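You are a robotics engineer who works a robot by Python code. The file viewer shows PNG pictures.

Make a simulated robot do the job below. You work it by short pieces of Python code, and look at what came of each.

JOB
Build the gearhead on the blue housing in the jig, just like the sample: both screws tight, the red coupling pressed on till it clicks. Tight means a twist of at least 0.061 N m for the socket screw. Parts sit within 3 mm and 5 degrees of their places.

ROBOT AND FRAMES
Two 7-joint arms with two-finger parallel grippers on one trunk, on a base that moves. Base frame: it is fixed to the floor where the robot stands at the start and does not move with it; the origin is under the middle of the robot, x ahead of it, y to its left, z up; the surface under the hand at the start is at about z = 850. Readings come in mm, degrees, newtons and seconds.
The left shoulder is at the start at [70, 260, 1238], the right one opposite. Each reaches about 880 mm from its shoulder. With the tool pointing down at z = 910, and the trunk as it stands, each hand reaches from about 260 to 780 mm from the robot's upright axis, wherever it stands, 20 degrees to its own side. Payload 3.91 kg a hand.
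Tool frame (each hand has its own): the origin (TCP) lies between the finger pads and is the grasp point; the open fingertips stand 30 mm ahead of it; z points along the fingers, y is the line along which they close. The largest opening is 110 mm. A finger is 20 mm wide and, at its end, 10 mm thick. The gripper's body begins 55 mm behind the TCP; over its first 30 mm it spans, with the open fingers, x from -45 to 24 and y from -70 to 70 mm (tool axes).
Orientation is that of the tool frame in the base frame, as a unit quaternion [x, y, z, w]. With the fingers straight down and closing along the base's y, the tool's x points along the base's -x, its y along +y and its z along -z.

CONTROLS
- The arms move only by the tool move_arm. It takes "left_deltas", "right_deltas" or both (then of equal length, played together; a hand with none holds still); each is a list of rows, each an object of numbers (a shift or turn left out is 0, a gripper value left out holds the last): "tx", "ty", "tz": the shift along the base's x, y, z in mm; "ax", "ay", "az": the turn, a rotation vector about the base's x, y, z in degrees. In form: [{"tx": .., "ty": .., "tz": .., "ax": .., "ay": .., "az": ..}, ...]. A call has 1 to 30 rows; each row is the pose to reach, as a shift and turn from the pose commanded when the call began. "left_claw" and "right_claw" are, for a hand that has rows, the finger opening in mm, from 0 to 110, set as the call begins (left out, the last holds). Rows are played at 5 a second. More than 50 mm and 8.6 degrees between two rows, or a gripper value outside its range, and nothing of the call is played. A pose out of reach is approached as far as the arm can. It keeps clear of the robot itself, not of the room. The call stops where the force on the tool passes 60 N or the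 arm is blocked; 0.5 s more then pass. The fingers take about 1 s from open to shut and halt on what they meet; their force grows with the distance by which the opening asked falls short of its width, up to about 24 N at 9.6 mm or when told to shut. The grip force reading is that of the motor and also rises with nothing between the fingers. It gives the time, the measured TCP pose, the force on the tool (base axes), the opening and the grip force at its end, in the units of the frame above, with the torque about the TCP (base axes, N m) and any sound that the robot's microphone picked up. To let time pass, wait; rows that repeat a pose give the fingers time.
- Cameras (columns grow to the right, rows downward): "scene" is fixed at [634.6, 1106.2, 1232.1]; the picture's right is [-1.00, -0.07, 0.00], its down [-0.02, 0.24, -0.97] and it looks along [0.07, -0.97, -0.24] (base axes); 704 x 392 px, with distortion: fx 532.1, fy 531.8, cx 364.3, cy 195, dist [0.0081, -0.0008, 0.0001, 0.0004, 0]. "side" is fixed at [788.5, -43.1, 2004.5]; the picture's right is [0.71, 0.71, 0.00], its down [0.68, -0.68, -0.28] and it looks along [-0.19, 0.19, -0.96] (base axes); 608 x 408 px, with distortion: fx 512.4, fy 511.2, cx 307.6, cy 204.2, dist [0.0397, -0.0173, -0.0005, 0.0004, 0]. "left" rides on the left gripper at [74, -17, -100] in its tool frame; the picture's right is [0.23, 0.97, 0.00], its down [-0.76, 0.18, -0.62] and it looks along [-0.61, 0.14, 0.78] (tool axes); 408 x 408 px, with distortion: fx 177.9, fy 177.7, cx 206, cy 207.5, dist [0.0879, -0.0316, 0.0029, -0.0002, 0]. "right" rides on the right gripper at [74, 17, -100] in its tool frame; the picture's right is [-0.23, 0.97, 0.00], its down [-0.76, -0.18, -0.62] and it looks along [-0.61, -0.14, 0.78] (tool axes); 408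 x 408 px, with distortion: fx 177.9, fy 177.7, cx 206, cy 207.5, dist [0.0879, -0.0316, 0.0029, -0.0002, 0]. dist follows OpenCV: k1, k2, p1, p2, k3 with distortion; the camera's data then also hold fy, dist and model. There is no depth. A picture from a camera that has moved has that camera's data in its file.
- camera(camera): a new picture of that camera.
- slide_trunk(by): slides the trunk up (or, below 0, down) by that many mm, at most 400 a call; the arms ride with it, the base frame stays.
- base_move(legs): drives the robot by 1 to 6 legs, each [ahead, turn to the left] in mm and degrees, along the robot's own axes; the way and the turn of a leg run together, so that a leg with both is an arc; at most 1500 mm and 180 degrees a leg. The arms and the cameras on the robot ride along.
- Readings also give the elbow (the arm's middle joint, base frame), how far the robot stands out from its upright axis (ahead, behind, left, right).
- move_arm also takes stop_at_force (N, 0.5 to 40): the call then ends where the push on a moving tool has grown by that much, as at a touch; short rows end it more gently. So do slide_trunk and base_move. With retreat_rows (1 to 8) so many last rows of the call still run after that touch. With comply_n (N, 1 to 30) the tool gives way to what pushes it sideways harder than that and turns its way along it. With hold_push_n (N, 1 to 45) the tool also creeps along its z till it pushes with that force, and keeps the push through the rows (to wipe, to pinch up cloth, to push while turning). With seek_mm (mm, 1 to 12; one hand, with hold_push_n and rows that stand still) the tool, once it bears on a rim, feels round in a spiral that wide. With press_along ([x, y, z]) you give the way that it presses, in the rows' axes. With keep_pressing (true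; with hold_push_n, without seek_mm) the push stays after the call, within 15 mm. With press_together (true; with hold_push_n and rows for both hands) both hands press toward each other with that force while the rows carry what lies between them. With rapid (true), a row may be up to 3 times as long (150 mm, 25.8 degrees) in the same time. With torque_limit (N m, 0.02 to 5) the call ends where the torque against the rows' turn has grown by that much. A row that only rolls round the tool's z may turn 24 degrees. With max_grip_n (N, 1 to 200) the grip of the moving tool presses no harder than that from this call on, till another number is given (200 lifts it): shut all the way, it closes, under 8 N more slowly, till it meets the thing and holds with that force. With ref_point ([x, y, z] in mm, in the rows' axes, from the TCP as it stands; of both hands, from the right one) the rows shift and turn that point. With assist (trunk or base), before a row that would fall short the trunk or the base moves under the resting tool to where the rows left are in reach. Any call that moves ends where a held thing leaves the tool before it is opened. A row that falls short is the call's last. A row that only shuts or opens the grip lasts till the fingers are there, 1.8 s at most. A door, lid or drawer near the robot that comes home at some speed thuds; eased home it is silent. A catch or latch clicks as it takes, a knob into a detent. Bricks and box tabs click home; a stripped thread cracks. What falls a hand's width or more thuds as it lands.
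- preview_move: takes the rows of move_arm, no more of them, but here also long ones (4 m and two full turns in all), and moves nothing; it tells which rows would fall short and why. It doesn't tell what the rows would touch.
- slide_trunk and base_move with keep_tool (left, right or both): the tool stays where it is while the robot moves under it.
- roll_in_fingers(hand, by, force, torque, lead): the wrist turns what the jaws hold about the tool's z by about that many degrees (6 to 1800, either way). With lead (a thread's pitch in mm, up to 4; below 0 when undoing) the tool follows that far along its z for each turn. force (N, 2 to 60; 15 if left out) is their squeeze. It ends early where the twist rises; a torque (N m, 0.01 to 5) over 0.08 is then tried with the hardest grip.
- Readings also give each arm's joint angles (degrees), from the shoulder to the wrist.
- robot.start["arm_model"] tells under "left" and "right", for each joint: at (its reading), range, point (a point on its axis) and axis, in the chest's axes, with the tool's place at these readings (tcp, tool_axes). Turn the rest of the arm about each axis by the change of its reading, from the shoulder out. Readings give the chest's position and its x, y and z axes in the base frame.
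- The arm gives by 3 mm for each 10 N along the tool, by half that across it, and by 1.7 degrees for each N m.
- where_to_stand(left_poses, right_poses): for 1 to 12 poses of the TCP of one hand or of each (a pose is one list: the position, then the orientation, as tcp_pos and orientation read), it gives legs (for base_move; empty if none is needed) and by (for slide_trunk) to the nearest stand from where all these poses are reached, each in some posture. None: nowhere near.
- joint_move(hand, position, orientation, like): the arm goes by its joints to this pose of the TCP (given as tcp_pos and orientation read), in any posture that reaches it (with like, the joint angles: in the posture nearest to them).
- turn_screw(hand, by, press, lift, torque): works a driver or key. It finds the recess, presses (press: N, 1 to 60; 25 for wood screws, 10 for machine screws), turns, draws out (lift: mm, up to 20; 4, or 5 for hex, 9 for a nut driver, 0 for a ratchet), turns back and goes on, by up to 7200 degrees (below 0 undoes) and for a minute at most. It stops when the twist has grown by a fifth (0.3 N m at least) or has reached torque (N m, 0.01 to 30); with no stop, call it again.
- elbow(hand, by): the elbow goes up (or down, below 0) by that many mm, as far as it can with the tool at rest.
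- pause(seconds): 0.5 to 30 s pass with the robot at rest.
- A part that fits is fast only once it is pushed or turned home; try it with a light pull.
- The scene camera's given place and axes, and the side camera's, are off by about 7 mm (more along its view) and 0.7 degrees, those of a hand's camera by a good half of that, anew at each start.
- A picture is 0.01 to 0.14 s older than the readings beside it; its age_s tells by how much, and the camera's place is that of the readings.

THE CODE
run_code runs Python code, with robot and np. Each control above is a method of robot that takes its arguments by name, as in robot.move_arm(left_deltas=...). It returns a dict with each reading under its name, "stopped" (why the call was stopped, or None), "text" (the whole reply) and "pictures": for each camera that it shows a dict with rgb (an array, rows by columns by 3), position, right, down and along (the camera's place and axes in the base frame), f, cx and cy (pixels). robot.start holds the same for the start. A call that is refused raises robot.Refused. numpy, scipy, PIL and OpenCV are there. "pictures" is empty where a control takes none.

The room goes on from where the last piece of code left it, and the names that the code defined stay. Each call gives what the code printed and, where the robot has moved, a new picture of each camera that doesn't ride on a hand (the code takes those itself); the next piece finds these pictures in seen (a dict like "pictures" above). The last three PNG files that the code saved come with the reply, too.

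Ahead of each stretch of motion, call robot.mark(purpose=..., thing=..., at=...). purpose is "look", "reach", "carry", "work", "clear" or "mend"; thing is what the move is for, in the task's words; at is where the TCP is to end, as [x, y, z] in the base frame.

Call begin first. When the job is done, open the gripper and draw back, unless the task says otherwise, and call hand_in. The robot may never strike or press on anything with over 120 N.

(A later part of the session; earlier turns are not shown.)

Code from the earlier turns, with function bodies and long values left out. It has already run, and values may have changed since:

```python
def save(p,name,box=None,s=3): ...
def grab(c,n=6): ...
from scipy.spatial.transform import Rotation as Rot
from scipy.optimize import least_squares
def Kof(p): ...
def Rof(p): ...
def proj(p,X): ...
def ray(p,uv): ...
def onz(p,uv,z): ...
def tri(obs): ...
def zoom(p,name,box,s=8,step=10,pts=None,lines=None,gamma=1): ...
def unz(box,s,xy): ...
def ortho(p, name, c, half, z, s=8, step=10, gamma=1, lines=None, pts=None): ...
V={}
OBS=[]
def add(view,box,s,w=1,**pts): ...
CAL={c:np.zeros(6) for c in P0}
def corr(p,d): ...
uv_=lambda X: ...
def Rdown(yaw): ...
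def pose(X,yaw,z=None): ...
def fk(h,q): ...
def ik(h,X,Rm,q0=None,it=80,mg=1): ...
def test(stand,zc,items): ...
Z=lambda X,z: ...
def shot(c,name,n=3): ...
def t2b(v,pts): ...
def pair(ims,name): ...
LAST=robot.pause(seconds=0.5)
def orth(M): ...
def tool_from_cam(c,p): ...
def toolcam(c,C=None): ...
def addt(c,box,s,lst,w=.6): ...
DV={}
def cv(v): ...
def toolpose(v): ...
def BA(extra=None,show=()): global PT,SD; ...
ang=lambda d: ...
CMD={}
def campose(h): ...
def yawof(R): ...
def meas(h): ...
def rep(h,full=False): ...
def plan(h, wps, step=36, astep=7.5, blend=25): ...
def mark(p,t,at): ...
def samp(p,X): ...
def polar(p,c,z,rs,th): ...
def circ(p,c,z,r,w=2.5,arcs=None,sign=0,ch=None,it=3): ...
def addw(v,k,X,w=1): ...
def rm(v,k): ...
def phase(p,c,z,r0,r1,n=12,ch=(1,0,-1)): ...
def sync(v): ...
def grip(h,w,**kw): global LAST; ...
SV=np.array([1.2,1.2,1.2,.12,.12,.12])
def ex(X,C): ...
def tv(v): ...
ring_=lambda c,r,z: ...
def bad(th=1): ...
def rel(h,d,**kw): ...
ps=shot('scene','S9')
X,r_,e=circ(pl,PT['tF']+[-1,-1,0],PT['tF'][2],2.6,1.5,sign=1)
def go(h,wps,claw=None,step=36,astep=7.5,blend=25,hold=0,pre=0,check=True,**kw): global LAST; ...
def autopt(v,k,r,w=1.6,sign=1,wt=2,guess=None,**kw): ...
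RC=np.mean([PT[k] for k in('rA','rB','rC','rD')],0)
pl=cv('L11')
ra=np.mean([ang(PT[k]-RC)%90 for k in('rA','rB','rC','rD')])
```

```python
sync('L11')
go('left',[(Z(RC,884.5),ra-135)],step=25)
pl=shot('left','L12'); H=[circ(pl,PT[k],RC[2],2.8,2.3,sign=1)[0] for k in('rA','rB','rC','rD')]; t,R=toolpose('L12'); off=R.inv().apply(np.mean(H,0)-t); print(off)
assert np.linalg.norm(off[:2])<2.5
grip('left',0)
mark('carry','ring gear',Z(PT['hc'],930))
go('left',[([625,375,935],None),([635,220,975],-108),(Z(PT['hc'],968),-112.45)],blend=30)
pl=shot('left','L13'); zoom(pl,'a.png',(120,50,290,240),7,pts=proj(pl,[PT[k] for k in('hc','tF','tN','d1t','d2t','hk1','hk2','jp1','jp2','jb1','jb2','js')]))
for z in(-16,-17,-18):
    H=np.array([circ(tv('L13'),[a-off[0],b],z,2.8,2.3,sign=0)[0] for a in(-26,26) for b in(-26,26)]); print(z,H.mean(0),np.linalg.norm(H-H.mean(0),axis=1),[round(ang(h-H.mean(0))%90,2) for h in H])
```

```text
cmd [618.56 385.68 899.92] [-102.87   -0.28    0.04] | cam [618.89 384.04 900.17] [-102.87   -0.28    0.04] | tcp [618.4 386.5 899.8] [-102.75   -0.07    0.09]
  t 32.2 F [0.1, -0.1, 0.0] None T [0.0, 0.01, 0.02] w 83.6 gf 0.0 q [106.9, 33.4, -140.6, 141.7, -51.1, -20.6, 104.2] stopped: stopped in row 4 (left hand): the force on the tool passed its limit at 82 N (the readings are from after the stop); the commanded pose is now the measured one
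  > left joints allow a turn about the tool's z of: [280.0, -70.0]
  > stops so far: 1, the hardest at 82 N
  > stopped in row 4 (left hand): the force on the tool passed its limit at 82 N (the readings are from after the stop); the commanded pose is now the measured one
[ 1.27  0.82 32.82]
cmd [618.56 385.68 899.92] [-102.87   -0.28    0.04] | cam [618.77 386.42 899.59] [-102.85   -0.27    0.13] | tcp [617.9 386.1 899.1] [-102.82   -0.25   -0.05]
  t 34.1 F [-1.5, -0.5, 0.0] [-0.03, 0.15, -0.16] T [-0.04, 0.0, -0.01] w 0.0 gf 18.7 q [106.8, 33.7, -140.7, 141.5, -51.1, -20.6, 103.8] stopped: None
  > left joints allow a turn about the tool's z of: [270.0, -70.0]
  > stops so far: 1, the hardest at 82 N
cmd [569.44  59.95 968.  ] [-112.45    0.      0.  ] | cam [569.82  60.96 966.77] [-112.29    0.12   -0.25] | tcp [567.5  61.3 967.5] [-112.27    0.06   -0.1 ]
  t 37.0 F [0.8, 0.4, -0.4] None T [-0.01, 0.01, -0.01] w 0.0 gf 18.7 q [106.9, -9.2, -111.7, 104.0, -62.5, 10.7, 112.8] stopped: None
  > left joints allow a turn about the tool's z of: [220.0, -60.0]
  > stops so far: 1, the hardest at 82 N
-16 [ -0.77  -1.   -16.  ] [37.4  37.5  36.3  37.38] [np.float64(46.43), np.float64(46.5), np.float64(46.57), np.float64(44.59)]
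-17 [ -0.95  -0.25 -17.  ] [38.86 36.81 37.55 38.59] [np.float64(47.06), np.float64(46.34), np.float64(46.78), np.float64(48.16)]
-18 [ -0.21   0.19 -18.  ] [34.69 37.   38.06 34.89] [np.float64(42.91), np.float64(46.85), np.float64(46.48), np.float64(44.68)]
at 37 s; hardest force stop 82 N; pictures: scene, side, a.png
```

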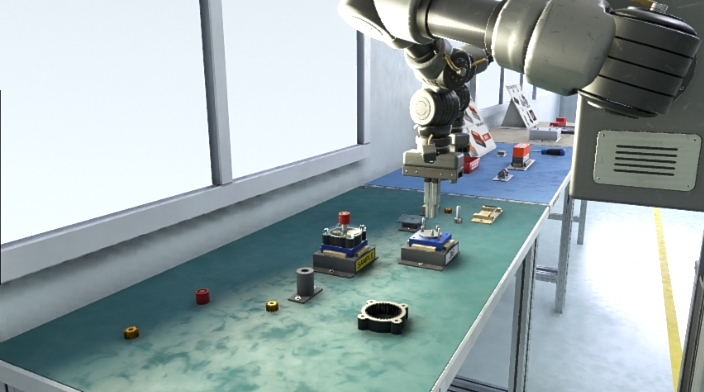

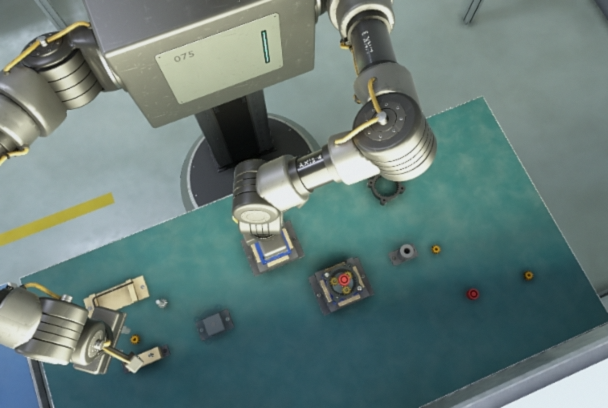

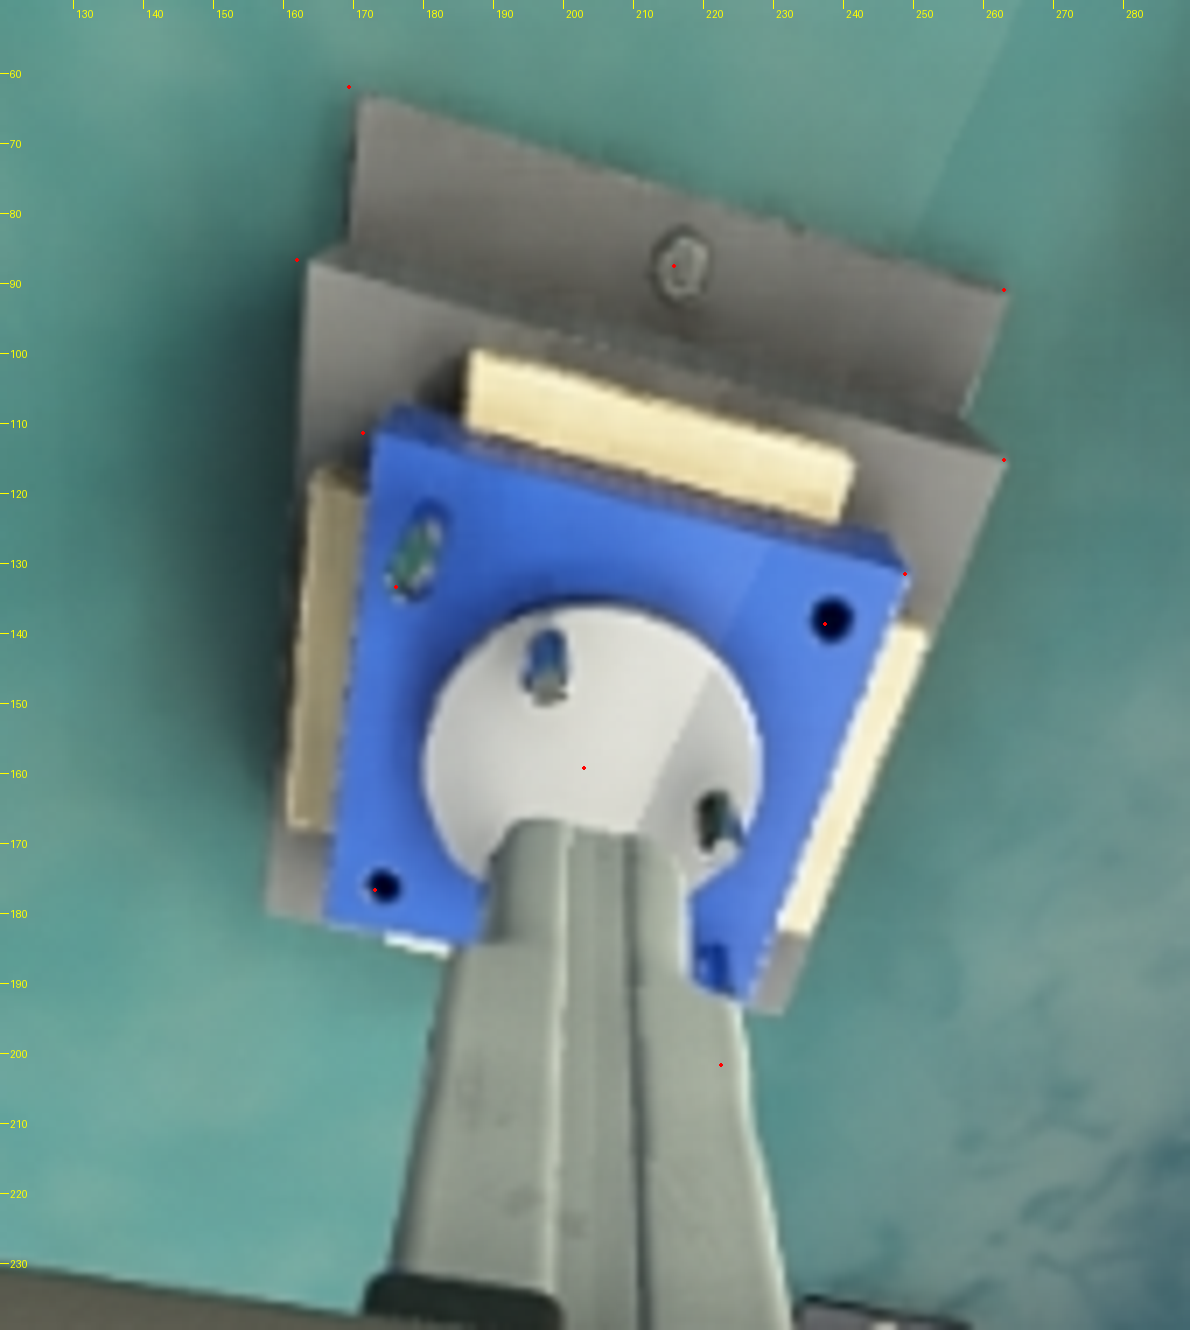

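```python
zoom(cv('L12'),'a.png',(0,0,408,300),3.5,step=20,pts=proj(cv('L12'),[PT[k] for k in('rA','rB','rC','rD')]))
pd_=shot('side','D13'); ps=shot('scene','S13')
c=onz(pd_,(386,188),867.3); print(c)
pair([ortho(pd_,None,c,50,867.3,7),ortho(ps,None,c,50,867.3,7)],'b.png')
print(LAST['text'])
```

```text
[660.91 343.87 867.3 ]
time: 37.0
left_tcp_pos: [567.5, 61.3, 967.5]
left_orientation: [0.83, 0.557, 0.0, -0.001]
left_ft_force: [0.8, 0.4, -0.4]
left_wrist_torque: [-0.01, 0.01, -0.01]
left_grip_width: 0.0
left_gripper_force: 18.7
left_joint angles: [106.9, -9.2, -111.7, 104.0, -62.5, 10.7, 112.8]
left_elbow: [669.7, 253.3, 1331.8]
right_tcp_pos: [505.5, -292.6, 964.8]
right_orientation: [0.966, 0.258, -0.002, -0.001]
right_ft_force: [-0.2, 0.5, -0.4]
right_wrist_torque: [-0.01, 0.0, 0.06]
right_grip_width: 31.9
right_gripper_force: 0.1
right_joint angles: [111.3, 51.0, -125.6, 108.0, -68.4, 7.1, -88.5]
right_elbow: [295.5, -358.0, 1314.7]
left joints allow a turn about the tool's z of: [220.0, -60.0]
trunk travel left (down, up): [-748.0, 192.0]
robot x, y, heading: [208.6, 253.3, -22.5]
stands out: [568.0, 284.0, 325.0, 621.0]
chest position: [210.3, 257.6, 1237.0]
chest axes: [[0.9231, -0.3845, -0.0001], [0.3845, 0.9231, 0.0005], [-0.0001, -0.0005, 1.0]]
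stops so far: 1, the hardest at 82 N
at 37 s; pictures: a.png, b.png
```

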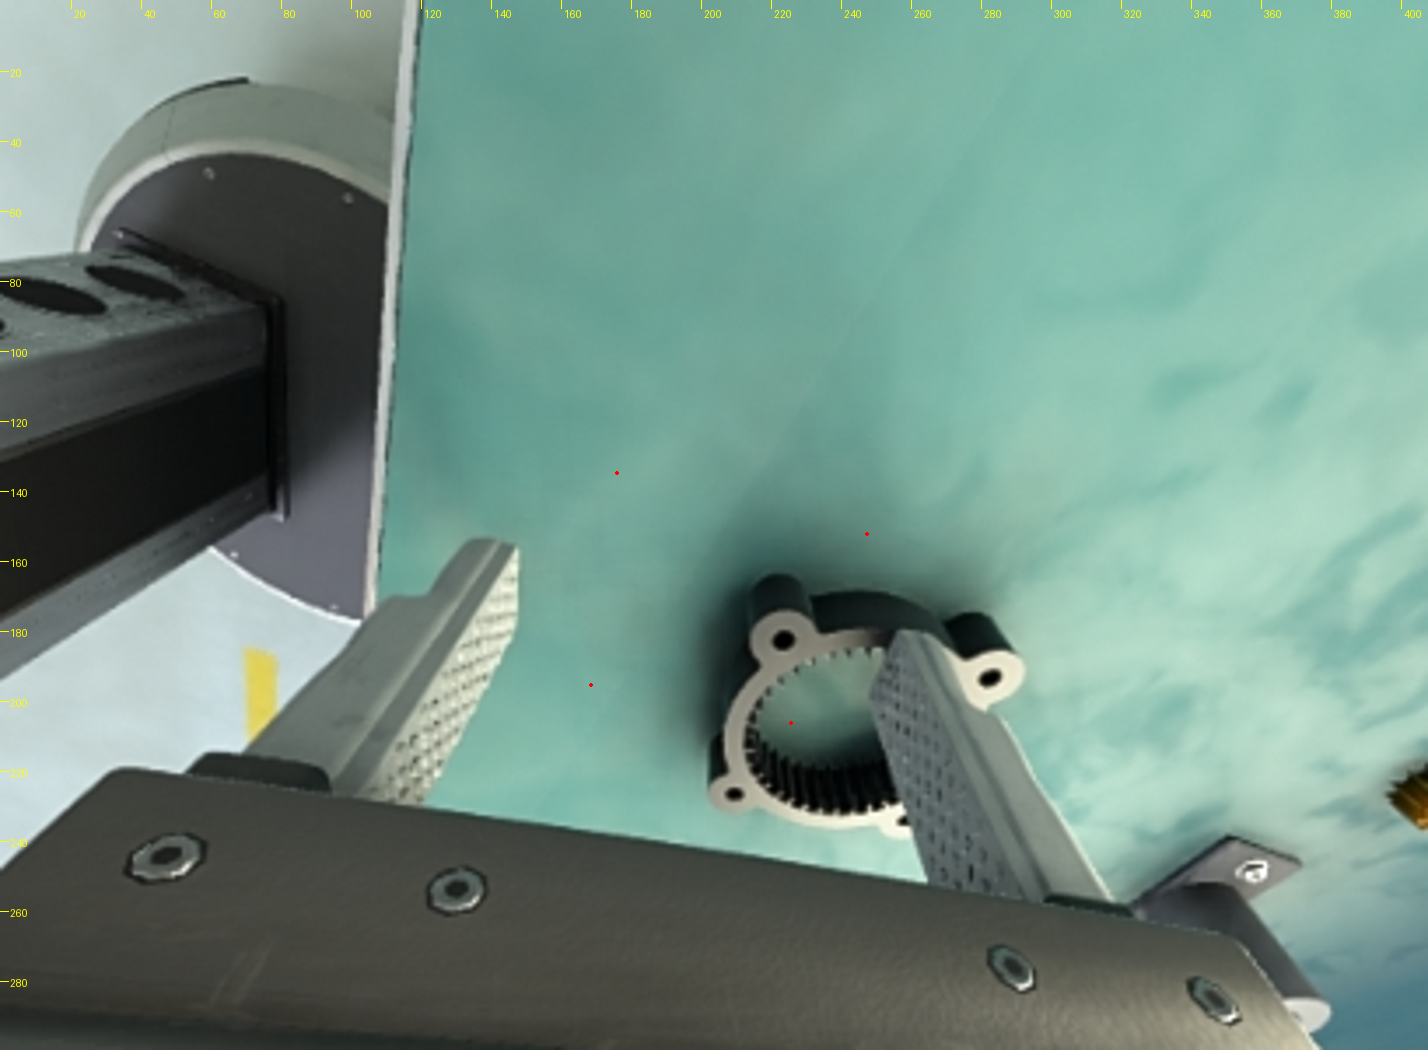

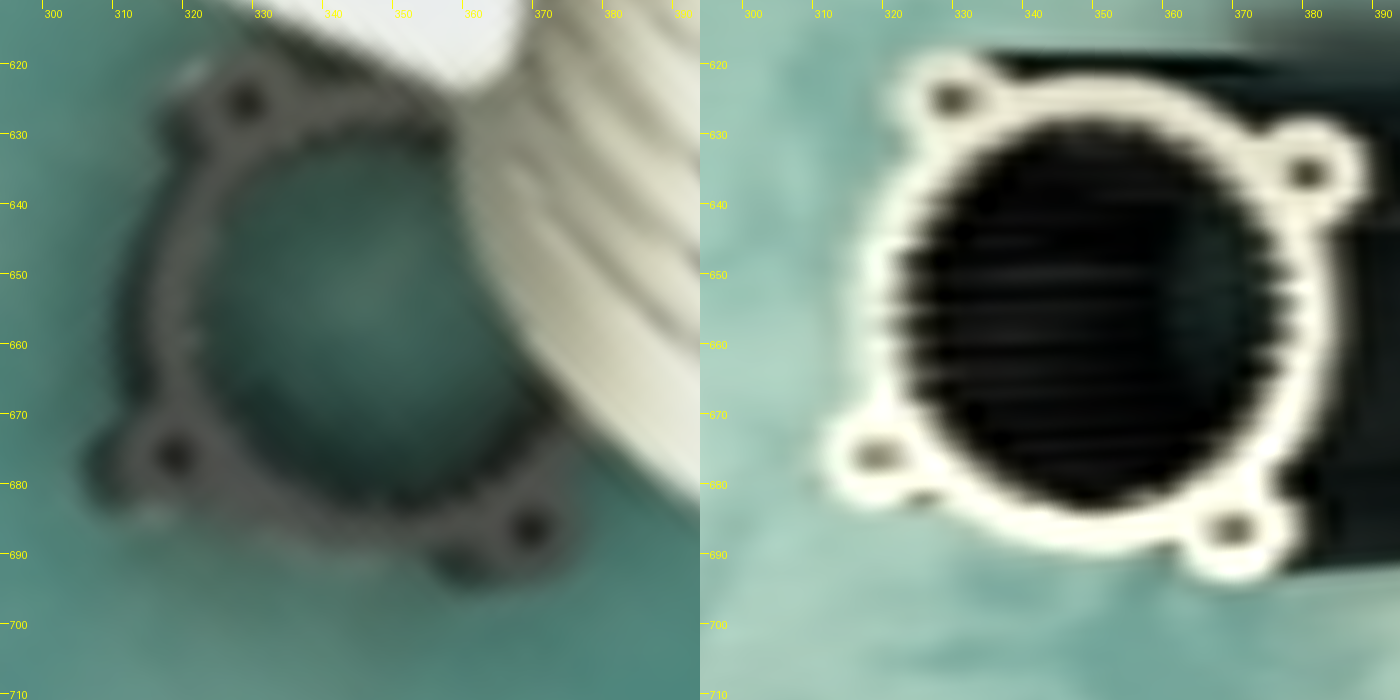

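```python
_go=go
def go(h,wps,ok=False,**kw):
    r=_go(h,wps,**kw)
    if (r['stopped'] and not ok) or 'out of reach' in r['text']: raise Exception('unexpected stop')
    return r
RC=np.array([655.8,349.7,867.35]); ra=33.3
mark('mend','ring gear',Z(RC,886))
go('left',[([620,200,975],-107),(Z(RC,925),ra-135)],claw=90,blend=50)
pl=shot('left','L14')
def holes(p,c,a,z,r=2.7,w=2.2,sign=1):
    H=[circ(p,np.array(c[:2])+36.8*np.array([np.cos(np.radians(a+90*k)),np.sin(np.radians(a+90*k))]),z,r,w,sign=sign) for k in range(4)]
    Q=np.array([h[0] for h in H]); m=Q.mean(0); an=[(ang(q-m)-a-90*k+180)%360-180+a for k,q in enumerate(Q)]
    print('holes',m,'R',np.linalg.norm(Q-m,axis=1),'ang',np.round(an,2),'r',np.round([h[1] for h in H],2),'e',np.round([h[2] for h in H],2)); return m,np.mean(an)
RC,ra=holes(pl,RC,ra,RC[2])
zoom(pl,'a.png',(120,90,290,230),8)
```

```text
cmd [655.8 349.7 925. ] [-101.7    0.     0. ] | cam [653.51 352.04 922.26] [-101.61   -0.15   -0.13] | tcp [652.4 351.5 923.1] [-101.61   -0.12   -0.39]
  t 39.5 F [-0.4, -0.3, 0.0] None T [0.0, -0.01, 0.0] w 90.0 gf 0.1 q [104.7, 35.9, -126.2, 135.1, -61.7, -10.0, 103.8] stopped: None
  > left joints allow a turn about the tool's z of: [270.0, -60.0]
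  > stops so far: 1, the hardest at 82 N
holes [656.34 350.96 867.35] R [36.71 36.6  36.69 36.62] ang [33.53 33.53 33.5  33.49] r [2.68 2.72 2.57 2.53] e [0.03 0.03 0.07 0.07]
at 39 s; pictures: scene, side, a.png
```

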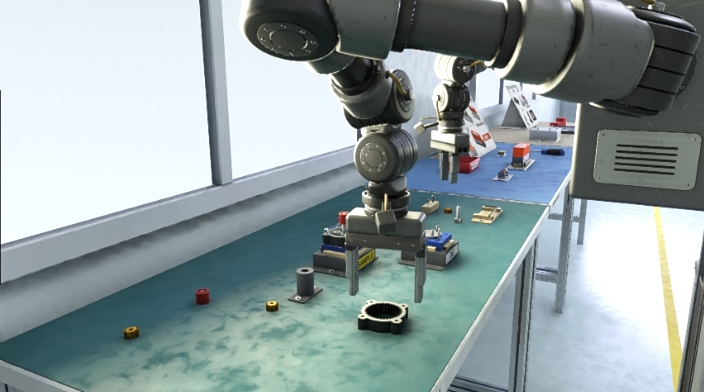

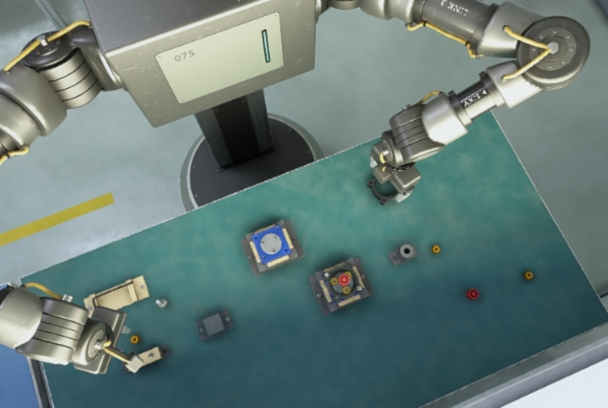

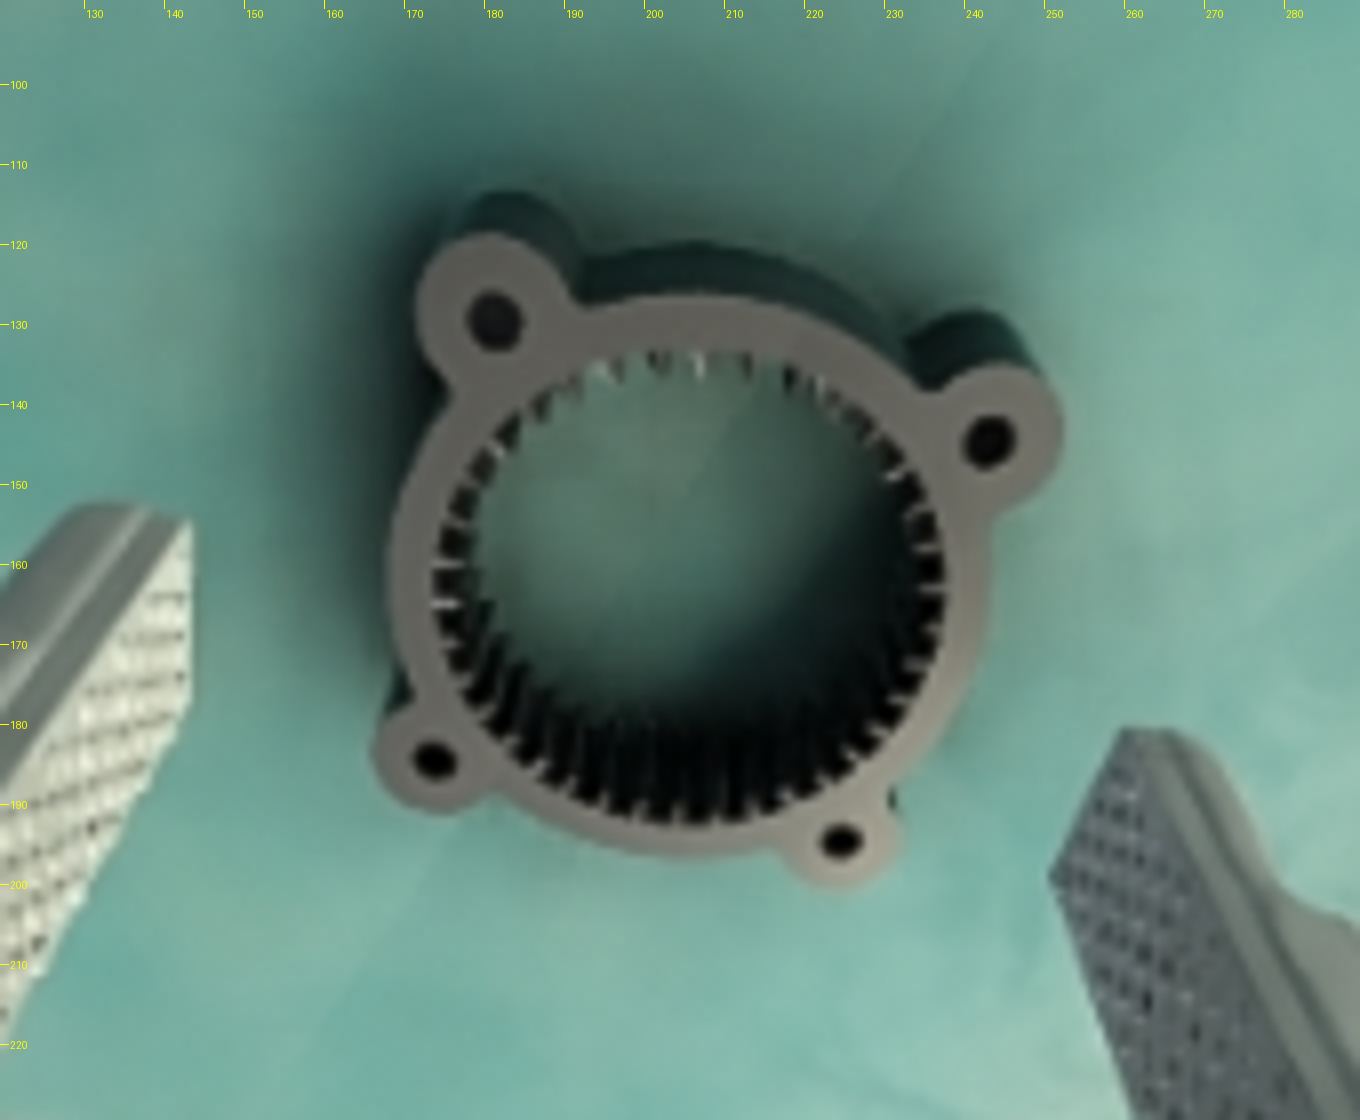

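```python
sync('L14')
mark('reach','ring gear',Z(RC,885))
go('left',[(Z(RC,885),ra-135)],step=6,stop_at_force=8)
pl=shot('left','L15'); m,a=holes(pl,RC,ra,RC[2]); t,R=toolpose('L15'); off=R.inv().apply(m-t); print(off)
zoom(pl,'a.png',(120,90,290,250),7)
assert np.linalg.norm(off[:2])<2.5
grip('left',0); assert LAST['left_grip_width']>60
pl=shot('left','L16'); holes(tv('L16'),[-off[0],0],45,-off[2]); zoom(pl,'b.png',(120,90,290,250),7)
```

```text
cmd [656.34 350.96 885.  ] [-101.49    0.      0.  ] | cam [658.32 350.8  887.8 ] [-101.72    0.14    0.25] | tcp [658.  350.7 886.6] [-101.61    0.19    0.31]
  t 41.5 F [0.2, -0.5, -1.1] None T [-0.01, -0.05, -0.05] w 90.0 gf 0.0 q [97.5, 36.3, -124.3, 131.0, -63.1, -14.4, 100.4] stopped: None
  > left joints allow a turn about the tool's z of: [270.0, -70.0]
  > stops so far: 1, the hardest at 82 N
holes [655.74 350.66 867.35] R [36.96 36.83 37.01 36.84] ang [33.37 33.25 33.35 33.32] r [2.69 2.75 2.62 2.56] e [0.03 0.03 0.03 0.07]
[-0.71 -2.58 20.44]
Traceback (most recent call last):
  File "code31", line 7, in <module>
    assert np.linalg.norm(off[:2])<2.5
           ^^^^^^^^^^^^^^^^^^^^^^^^^^^
AssertionError
at 42 s; pictures: scene, side, a.png
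```

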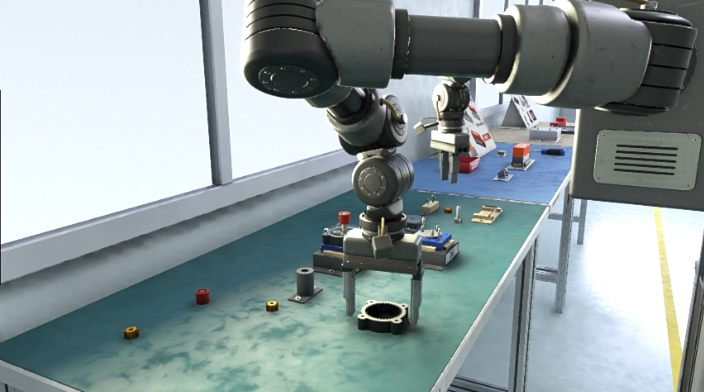

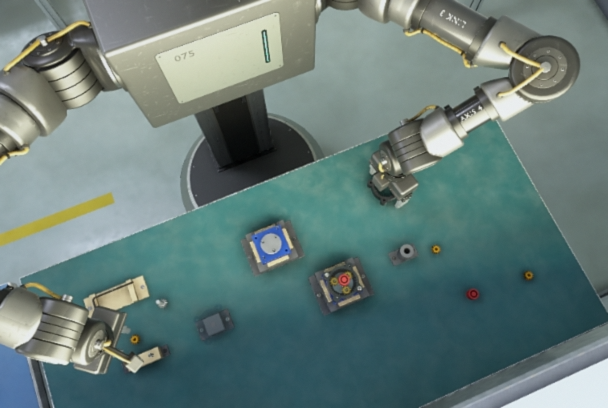

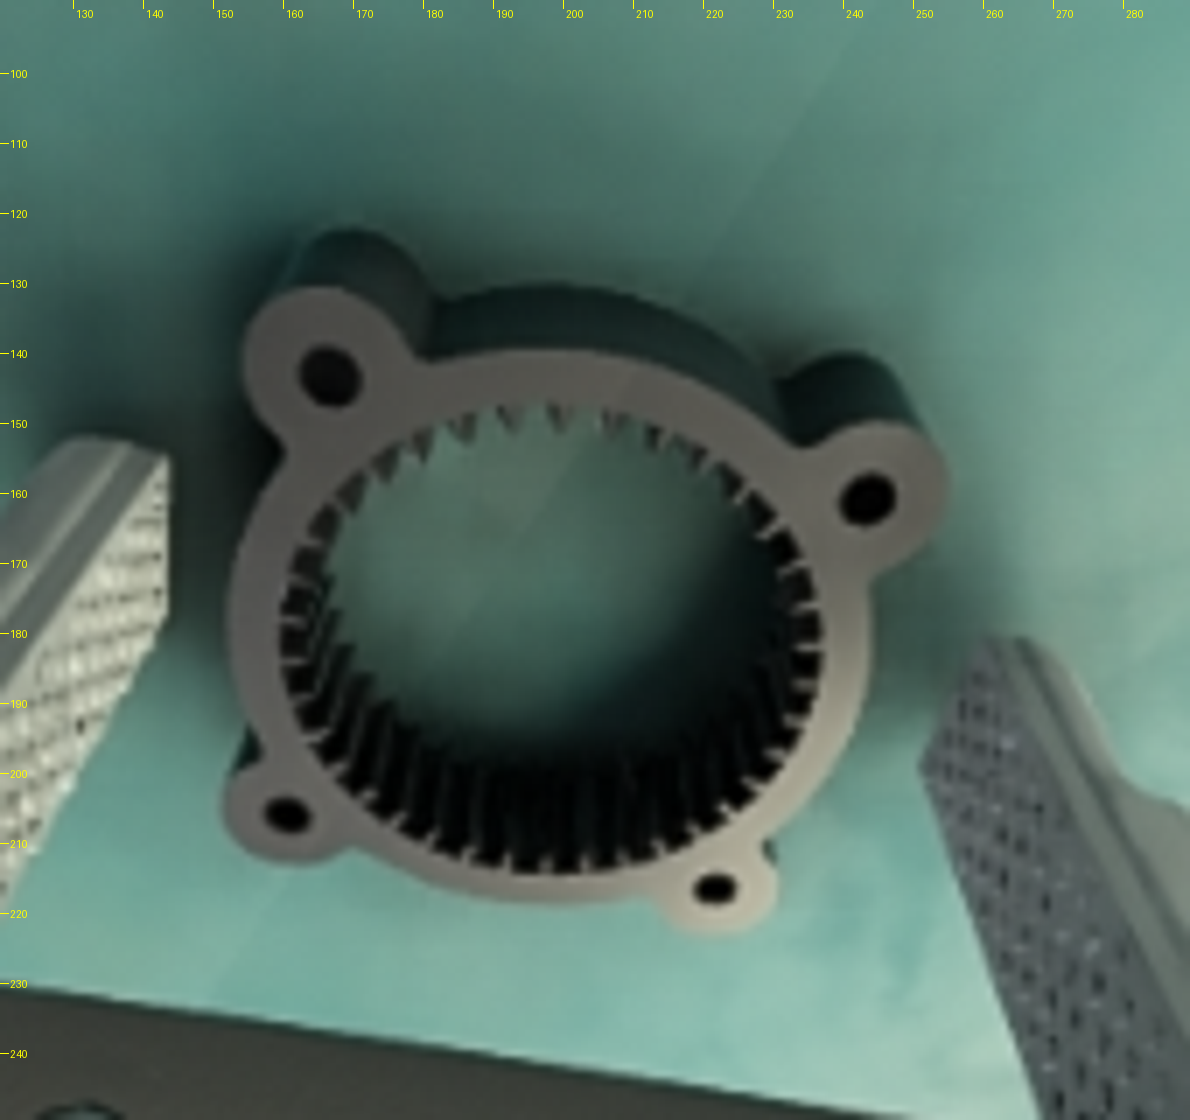

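```python
sync('L15')
grip('left',0); assert LAST['left_grip_width']>60
pl=shot('left','L16'); holes(tv('L16'),[0.7,0],45,-20)
mark('carry','ring gear',Z(PT['hc'],932))
go('left',[([656,345,935],None),([635,210,985],-108),(Z(PT['hc'],978),-112.45)],blend=30,step=32)
rel('left',[0,0,-12],step=5)
pl=shot('left','L17'); zoom(pl,'a.png',(120,50,290,240),7,pts=proj(pl,[PT[k] for k in('hc','tF','tN','d1t','d2t','hk1','hk2','jp1','jp2','jb1','jb2','js')]))
holes(tv('L17'),[0.7,0],45,-20)
```

```text
cmd [658.32 350.8  887.8 ] [-101.68    0.15    0.27] | cam [658.51 350.56 887.65] [-101.72    0.16    0.18] | tcp [658.2 350.5 886.5] [-101.61    0.18    0.14]
  t 42.6 F [0.5, 0.6, 0.3] [0.0, 0.24, 0.38] T [-0.07, -0.03, -0.01] w 68.1 gf 24.1 q [97.5, 36.2, -124.3, 130.8, -63.0, -14.2, 100.3] stopped: None
  > left joints allow a turn about the tool's z of: [270.0, -70.0]
  > stops so far: 1, the hardest at 82 N
holes [  0.54   0.04 -20.  ] R [36.76 36.9  36.79 36.94] ang [45.1  45.17 45.03 45.22] r [2.61 2.68 2.74 2.68] e [0.03 0.03 0.03 0.05]
cmd [569.44  59.95 978.  ] [-112.45    0.      0.  ] | cam [568.41  57.82 977.43] [-112.13   -0.21   -0.13] | tcp [568.4  57.6 977.5] [-112.17   -0.22   -0.29]
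  t 45.6 F [-0.7, -0.1, -1.6] None T [0.02, -0.01, 0.07] w 68.1 gf 23.6 q [106.1, -8.5, -108.5, 103.6, -65.8, 10.9, 112.3] stopped: None
  > left joints allow a turn about the tool's z of: [240.0, -60.0]
  > stops so far: 1, the hardest at 82 N
cmd [569.44  59.95 966.  ] [-112.45    0.      0.  ] | cam [569.37  58.23 965.93] [-112.06   -0.24   -0.27] | tcp [569.6  58.2 965.7] [-112.17   -0.22   -0.29]
  t 46.8 F [-0.2, -0.3, -2.1] None T [0.01, 0.03, 0.03] w 68.1 gf 23.9 q [104.7, -8.8, -109.5, 102.9, -65.4, 9.6, 111.8] stopped: None
  > left joints allow a turn about the tool's z of: [230.0, -60.0]
  > stops so far: 1, the hardest at 82 N
holes [  0.54   0.03 -20.  ] R [36.74 36.91 36.78 36.94] ang [45.09 45.17 45.04 45.23] r [2.62 2.69 2.75 2.69] e [0.03 0.03 0.03 0.07]
at 47 s; pictures: scene, side, a.png
```

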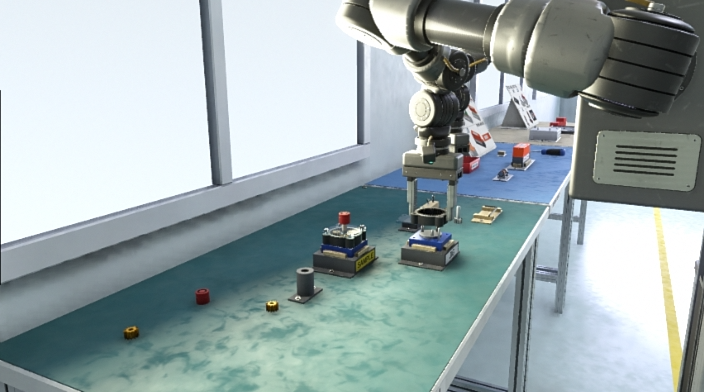

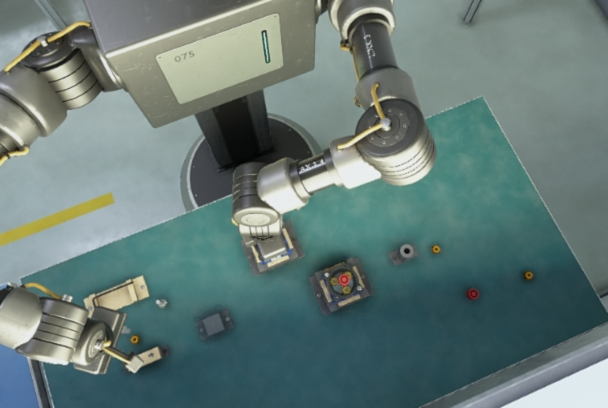

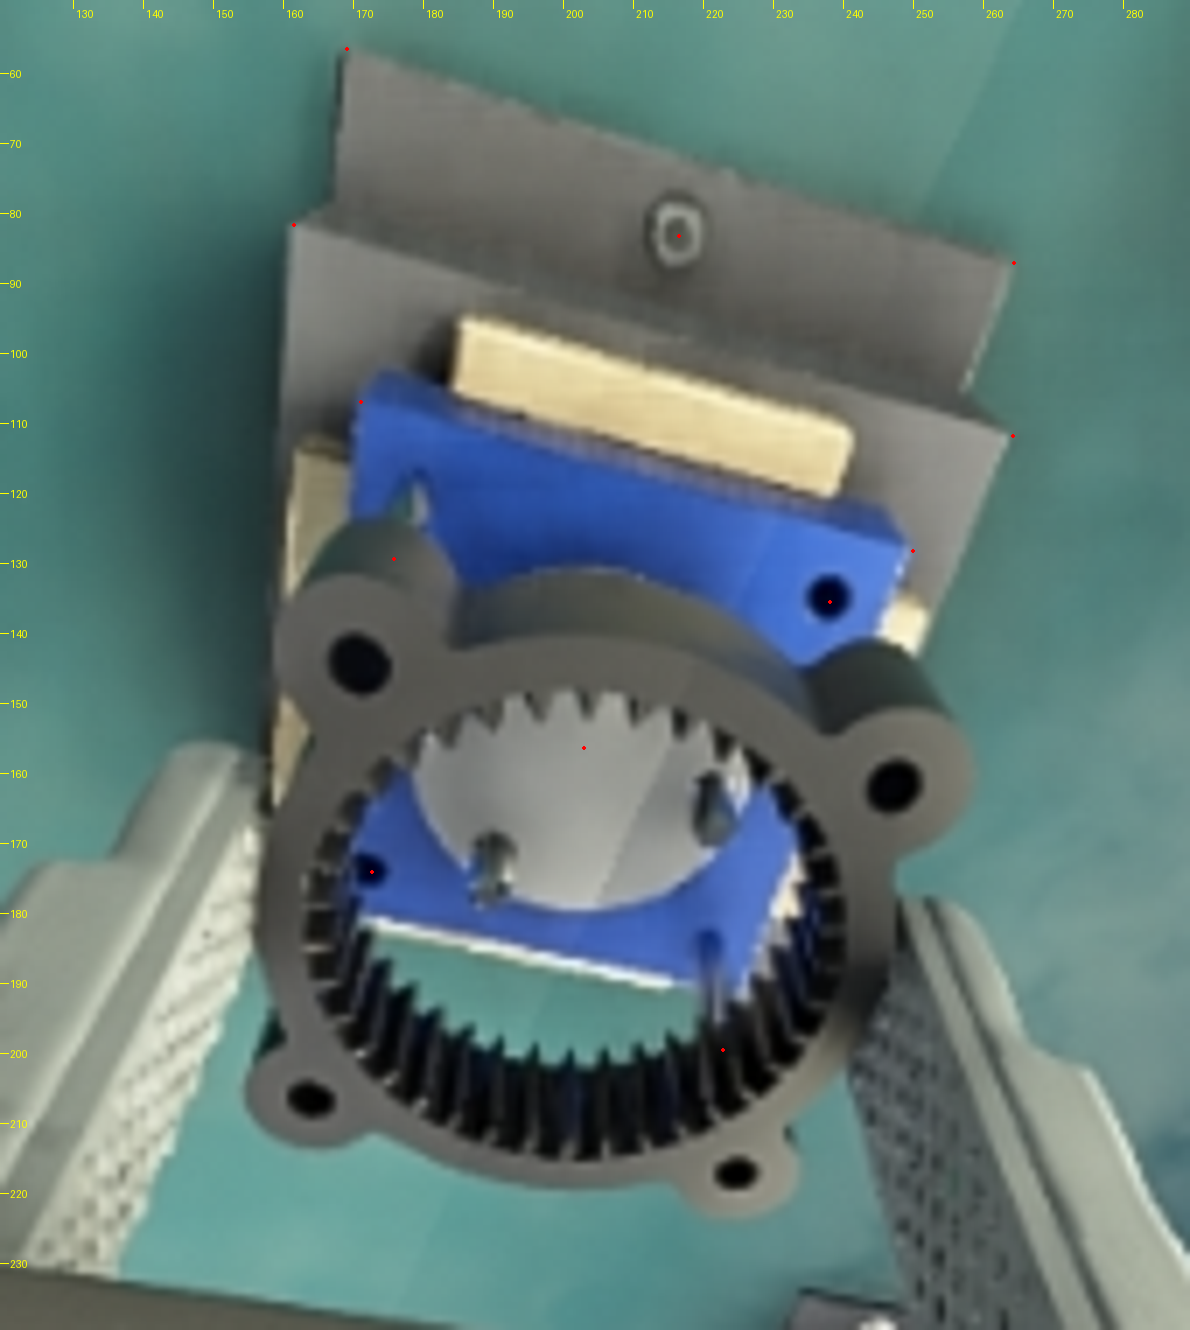

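```python
def loc(v):
    L=[o for o in OBS if o[0]==v and o[1] in PT]; X=[PT[o[1]] for o in L]; uv=np.array([o[2] for o in L]); w=np.array([[o[3]] for o in L])/.3
    f=lambda d:np.r_[((proj(corr(corr(V[v][1],d),CAL[V[v][0]]),X)-uv)*w).ravel(),d/SV]
    s=least_squares(f,np.zeros(6),loss='soft_l1',f_scale=2); DV[v]=s.x; t,R=toolpose(v); print('loc',v,t,yawof(R),'cost %.1f'%s.cost); return t,R
add('L17',(120,50),7,jp1=(344,47),jp2=(1015,263),hk1=(358,400),hk2=(909,548),js=(676,234),jb1=(291,224),jb2=(1013,436))
autopt('L17','tF',2.6); autopt('L17','tN',2.6,wt=1)
t,R=loc('L17')
ro=np.array([-.54,.03,37]); c=t+R.apply(ro); d=PT['hc']-c; dy=22.55-(yawof(R)[0]+135.13); print(d,dy)
def adj(h,d,dyaw=0,**kw): return go(h,[(CMD[h][0]+np.array(d,float),Rot.from_euler('z',dyaw,degrees=True)*CMD[h][1])],**kw)
adj('left',Z(d,-2.5),dy*.7)
pl=shot('left','L18'); autopt('L18','tF',2.6,w=2.2); autopt('L18','tN',2.6,w=2.2,wt=1); t,R=loc('L18'); print(PT['hc']-t-R.apply(ro))
zoom(cv('L18'),'a.png',(120,50,290,240),7,pts=proj(cv('L18'),[PT[k] for k in('hc','tF','tN','d1t','d2t','hk1','hk2','jp1','jp2','jb1','jb2','js')]))
```

```text
L17 tF [603.38  74.66 895.38] r 2.64 e 0.10
L17 tN [534.89  46.13 895.34] r 2.62 e 0.05
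loc L17 [569.57  57.88 965.9 ] [-112.08   -0.19   -0.28] cost 5.9
[  0.25   2.63 -33.51] -0.5033294523236229
cmd [569.69  62.57 963.5 ] [-112.8    0.     0. ] | cam [570.9   59.92 962.03] [-112.56   -0.31   -0.25] | tcp [568.4  60.6 962.4] [-112.59   -0.19   -0.13]
  t 47.4 F [0.0, 0.4, -2.9] None T [-0.01, 0.02, 0.0] w 68.1 gf 23.8 q [104.4, -8.5, -109.8, 103.3, -65.3, 9.1, 111.2] stopped: None
  > left joints allow a turn about the tool's z of: [230.0, -60.0]
  > stops so far: 1, the hardest at 82 N
L18 tF [603.95  74.09 895.38] r 2.52 e 0.07
L18 tN [535.86  45.42 895.34] r 2.54 e 0.08
loc L18 [570.44  59.97 961.98] [-112.61   -0.3    -0.25] cost 0.6
[ -0.6    0.61 -29.59]
at 47 s; pictures: scene, side, a.png
```

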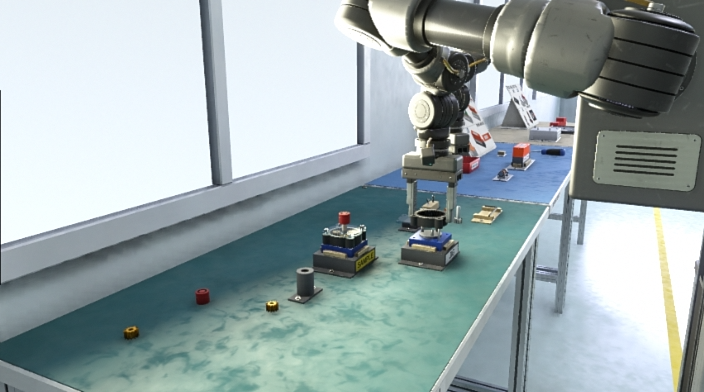

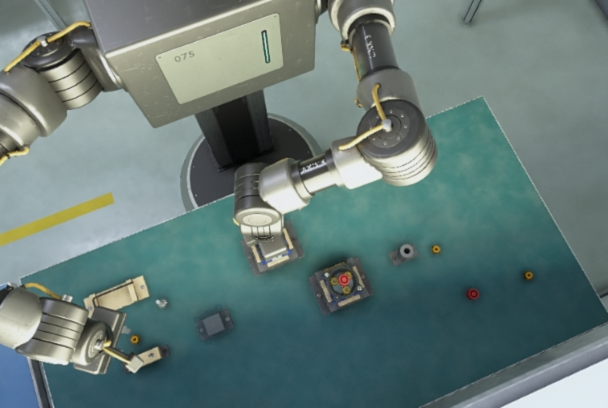

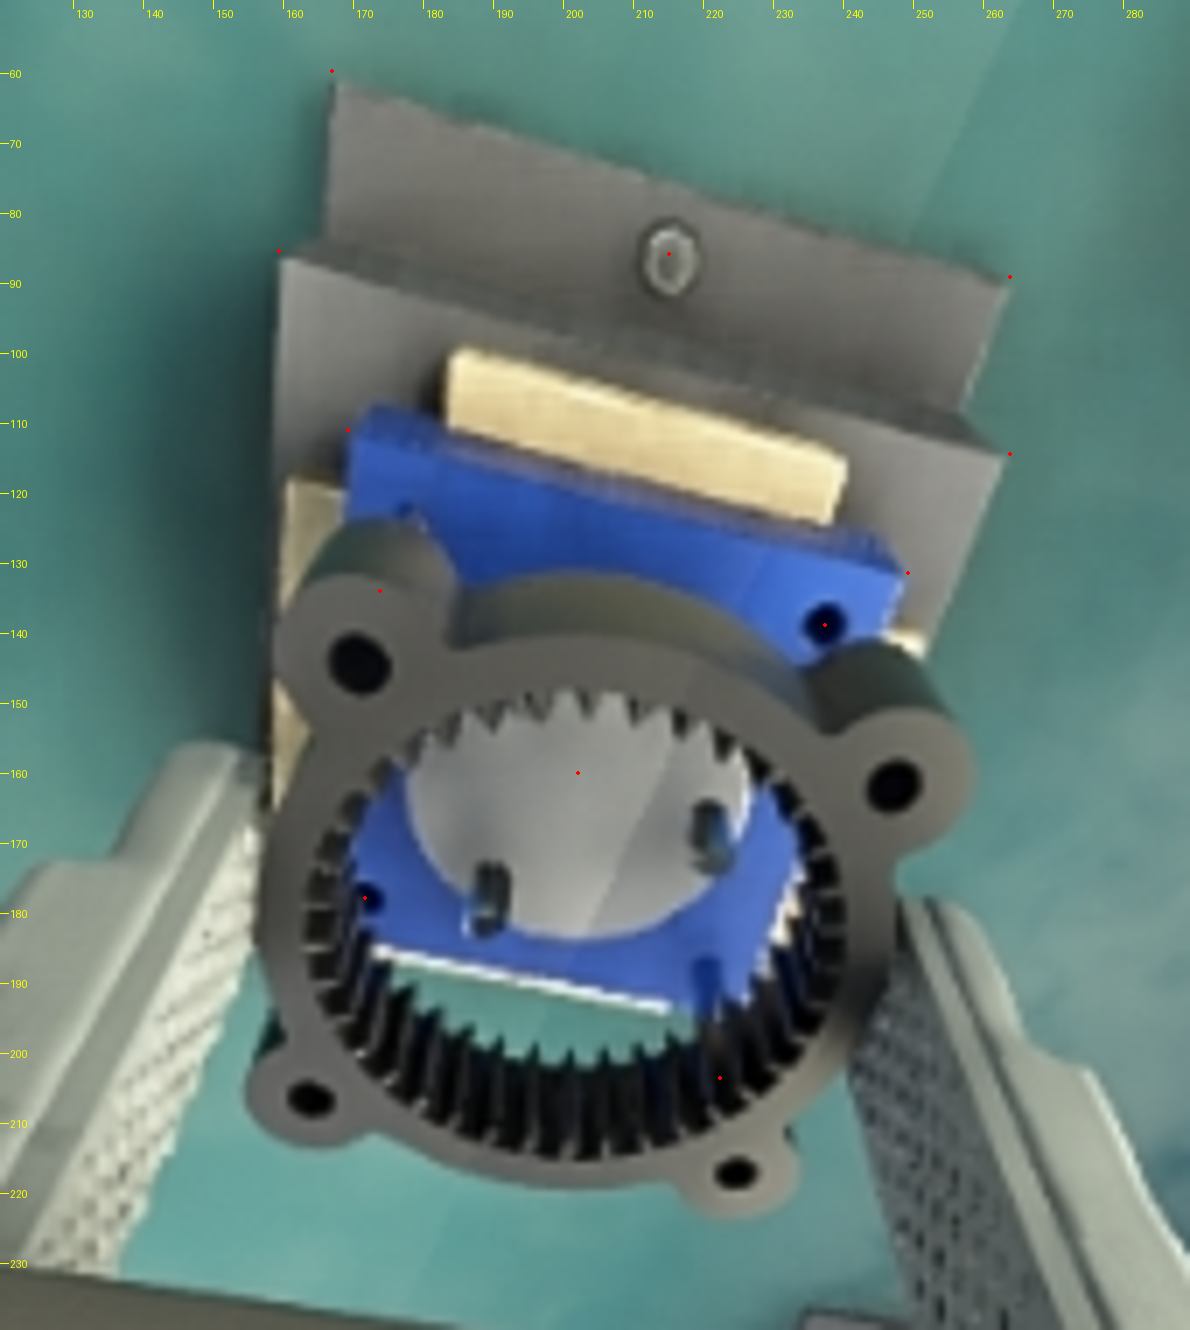

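```python
c0=CMD['left'][0]
go('left',[(c0+[-.4,.2,-1],None),(c0+[-.4,.2,-33],None)],step=3,blend=0,stop_at_force=8,ok=True)
pl=shot('left','L19'); zoom(pl,'a.png',(120,70,290,250),7,pts=proj(pl,[PT[k] for k in('d1t','d2t','hk1','hk2','jp1','jp2','jb1','jb2','js')]))
ps=shot('scene','S19'); zoom(ps,'b.png',(400,200,460,255),16)
```

```text
cmd [569.83  61.39 935.76] [-112.64   -0.26   -0.2 ] | cam [569.7   61.38 935.28] [-112.64   -0.26   -0.2 ] | tcp [569.9  61.4 936. ] [-112.59   -0.19   -0.13]
  t 50.4 F [-0.5, -0.1, -2.1] None T [0.03, -0.01, -0.01] w 68.1 gf 24.3 q [101.9, -9.3, -112.7, 102.2, -63.3, 6.5, 110.7] stopped: stopped in row 13 (left hand): the force on the tool changed by as much as was asked; the commanded pose now lies on the row's line, as far along as the tool got
  > left joints allow a turn about the tool's z of: [220.0, -60.0]
  > stops so far: 1, the hardest at 82 N
  > stopped in row 13 (left hand): the force on the tool changed by as much as was asked; the commanded pose now lies on the row's line, as far along as the tool got
at 50 s; pictures: scene, side, a.png, b.png
```

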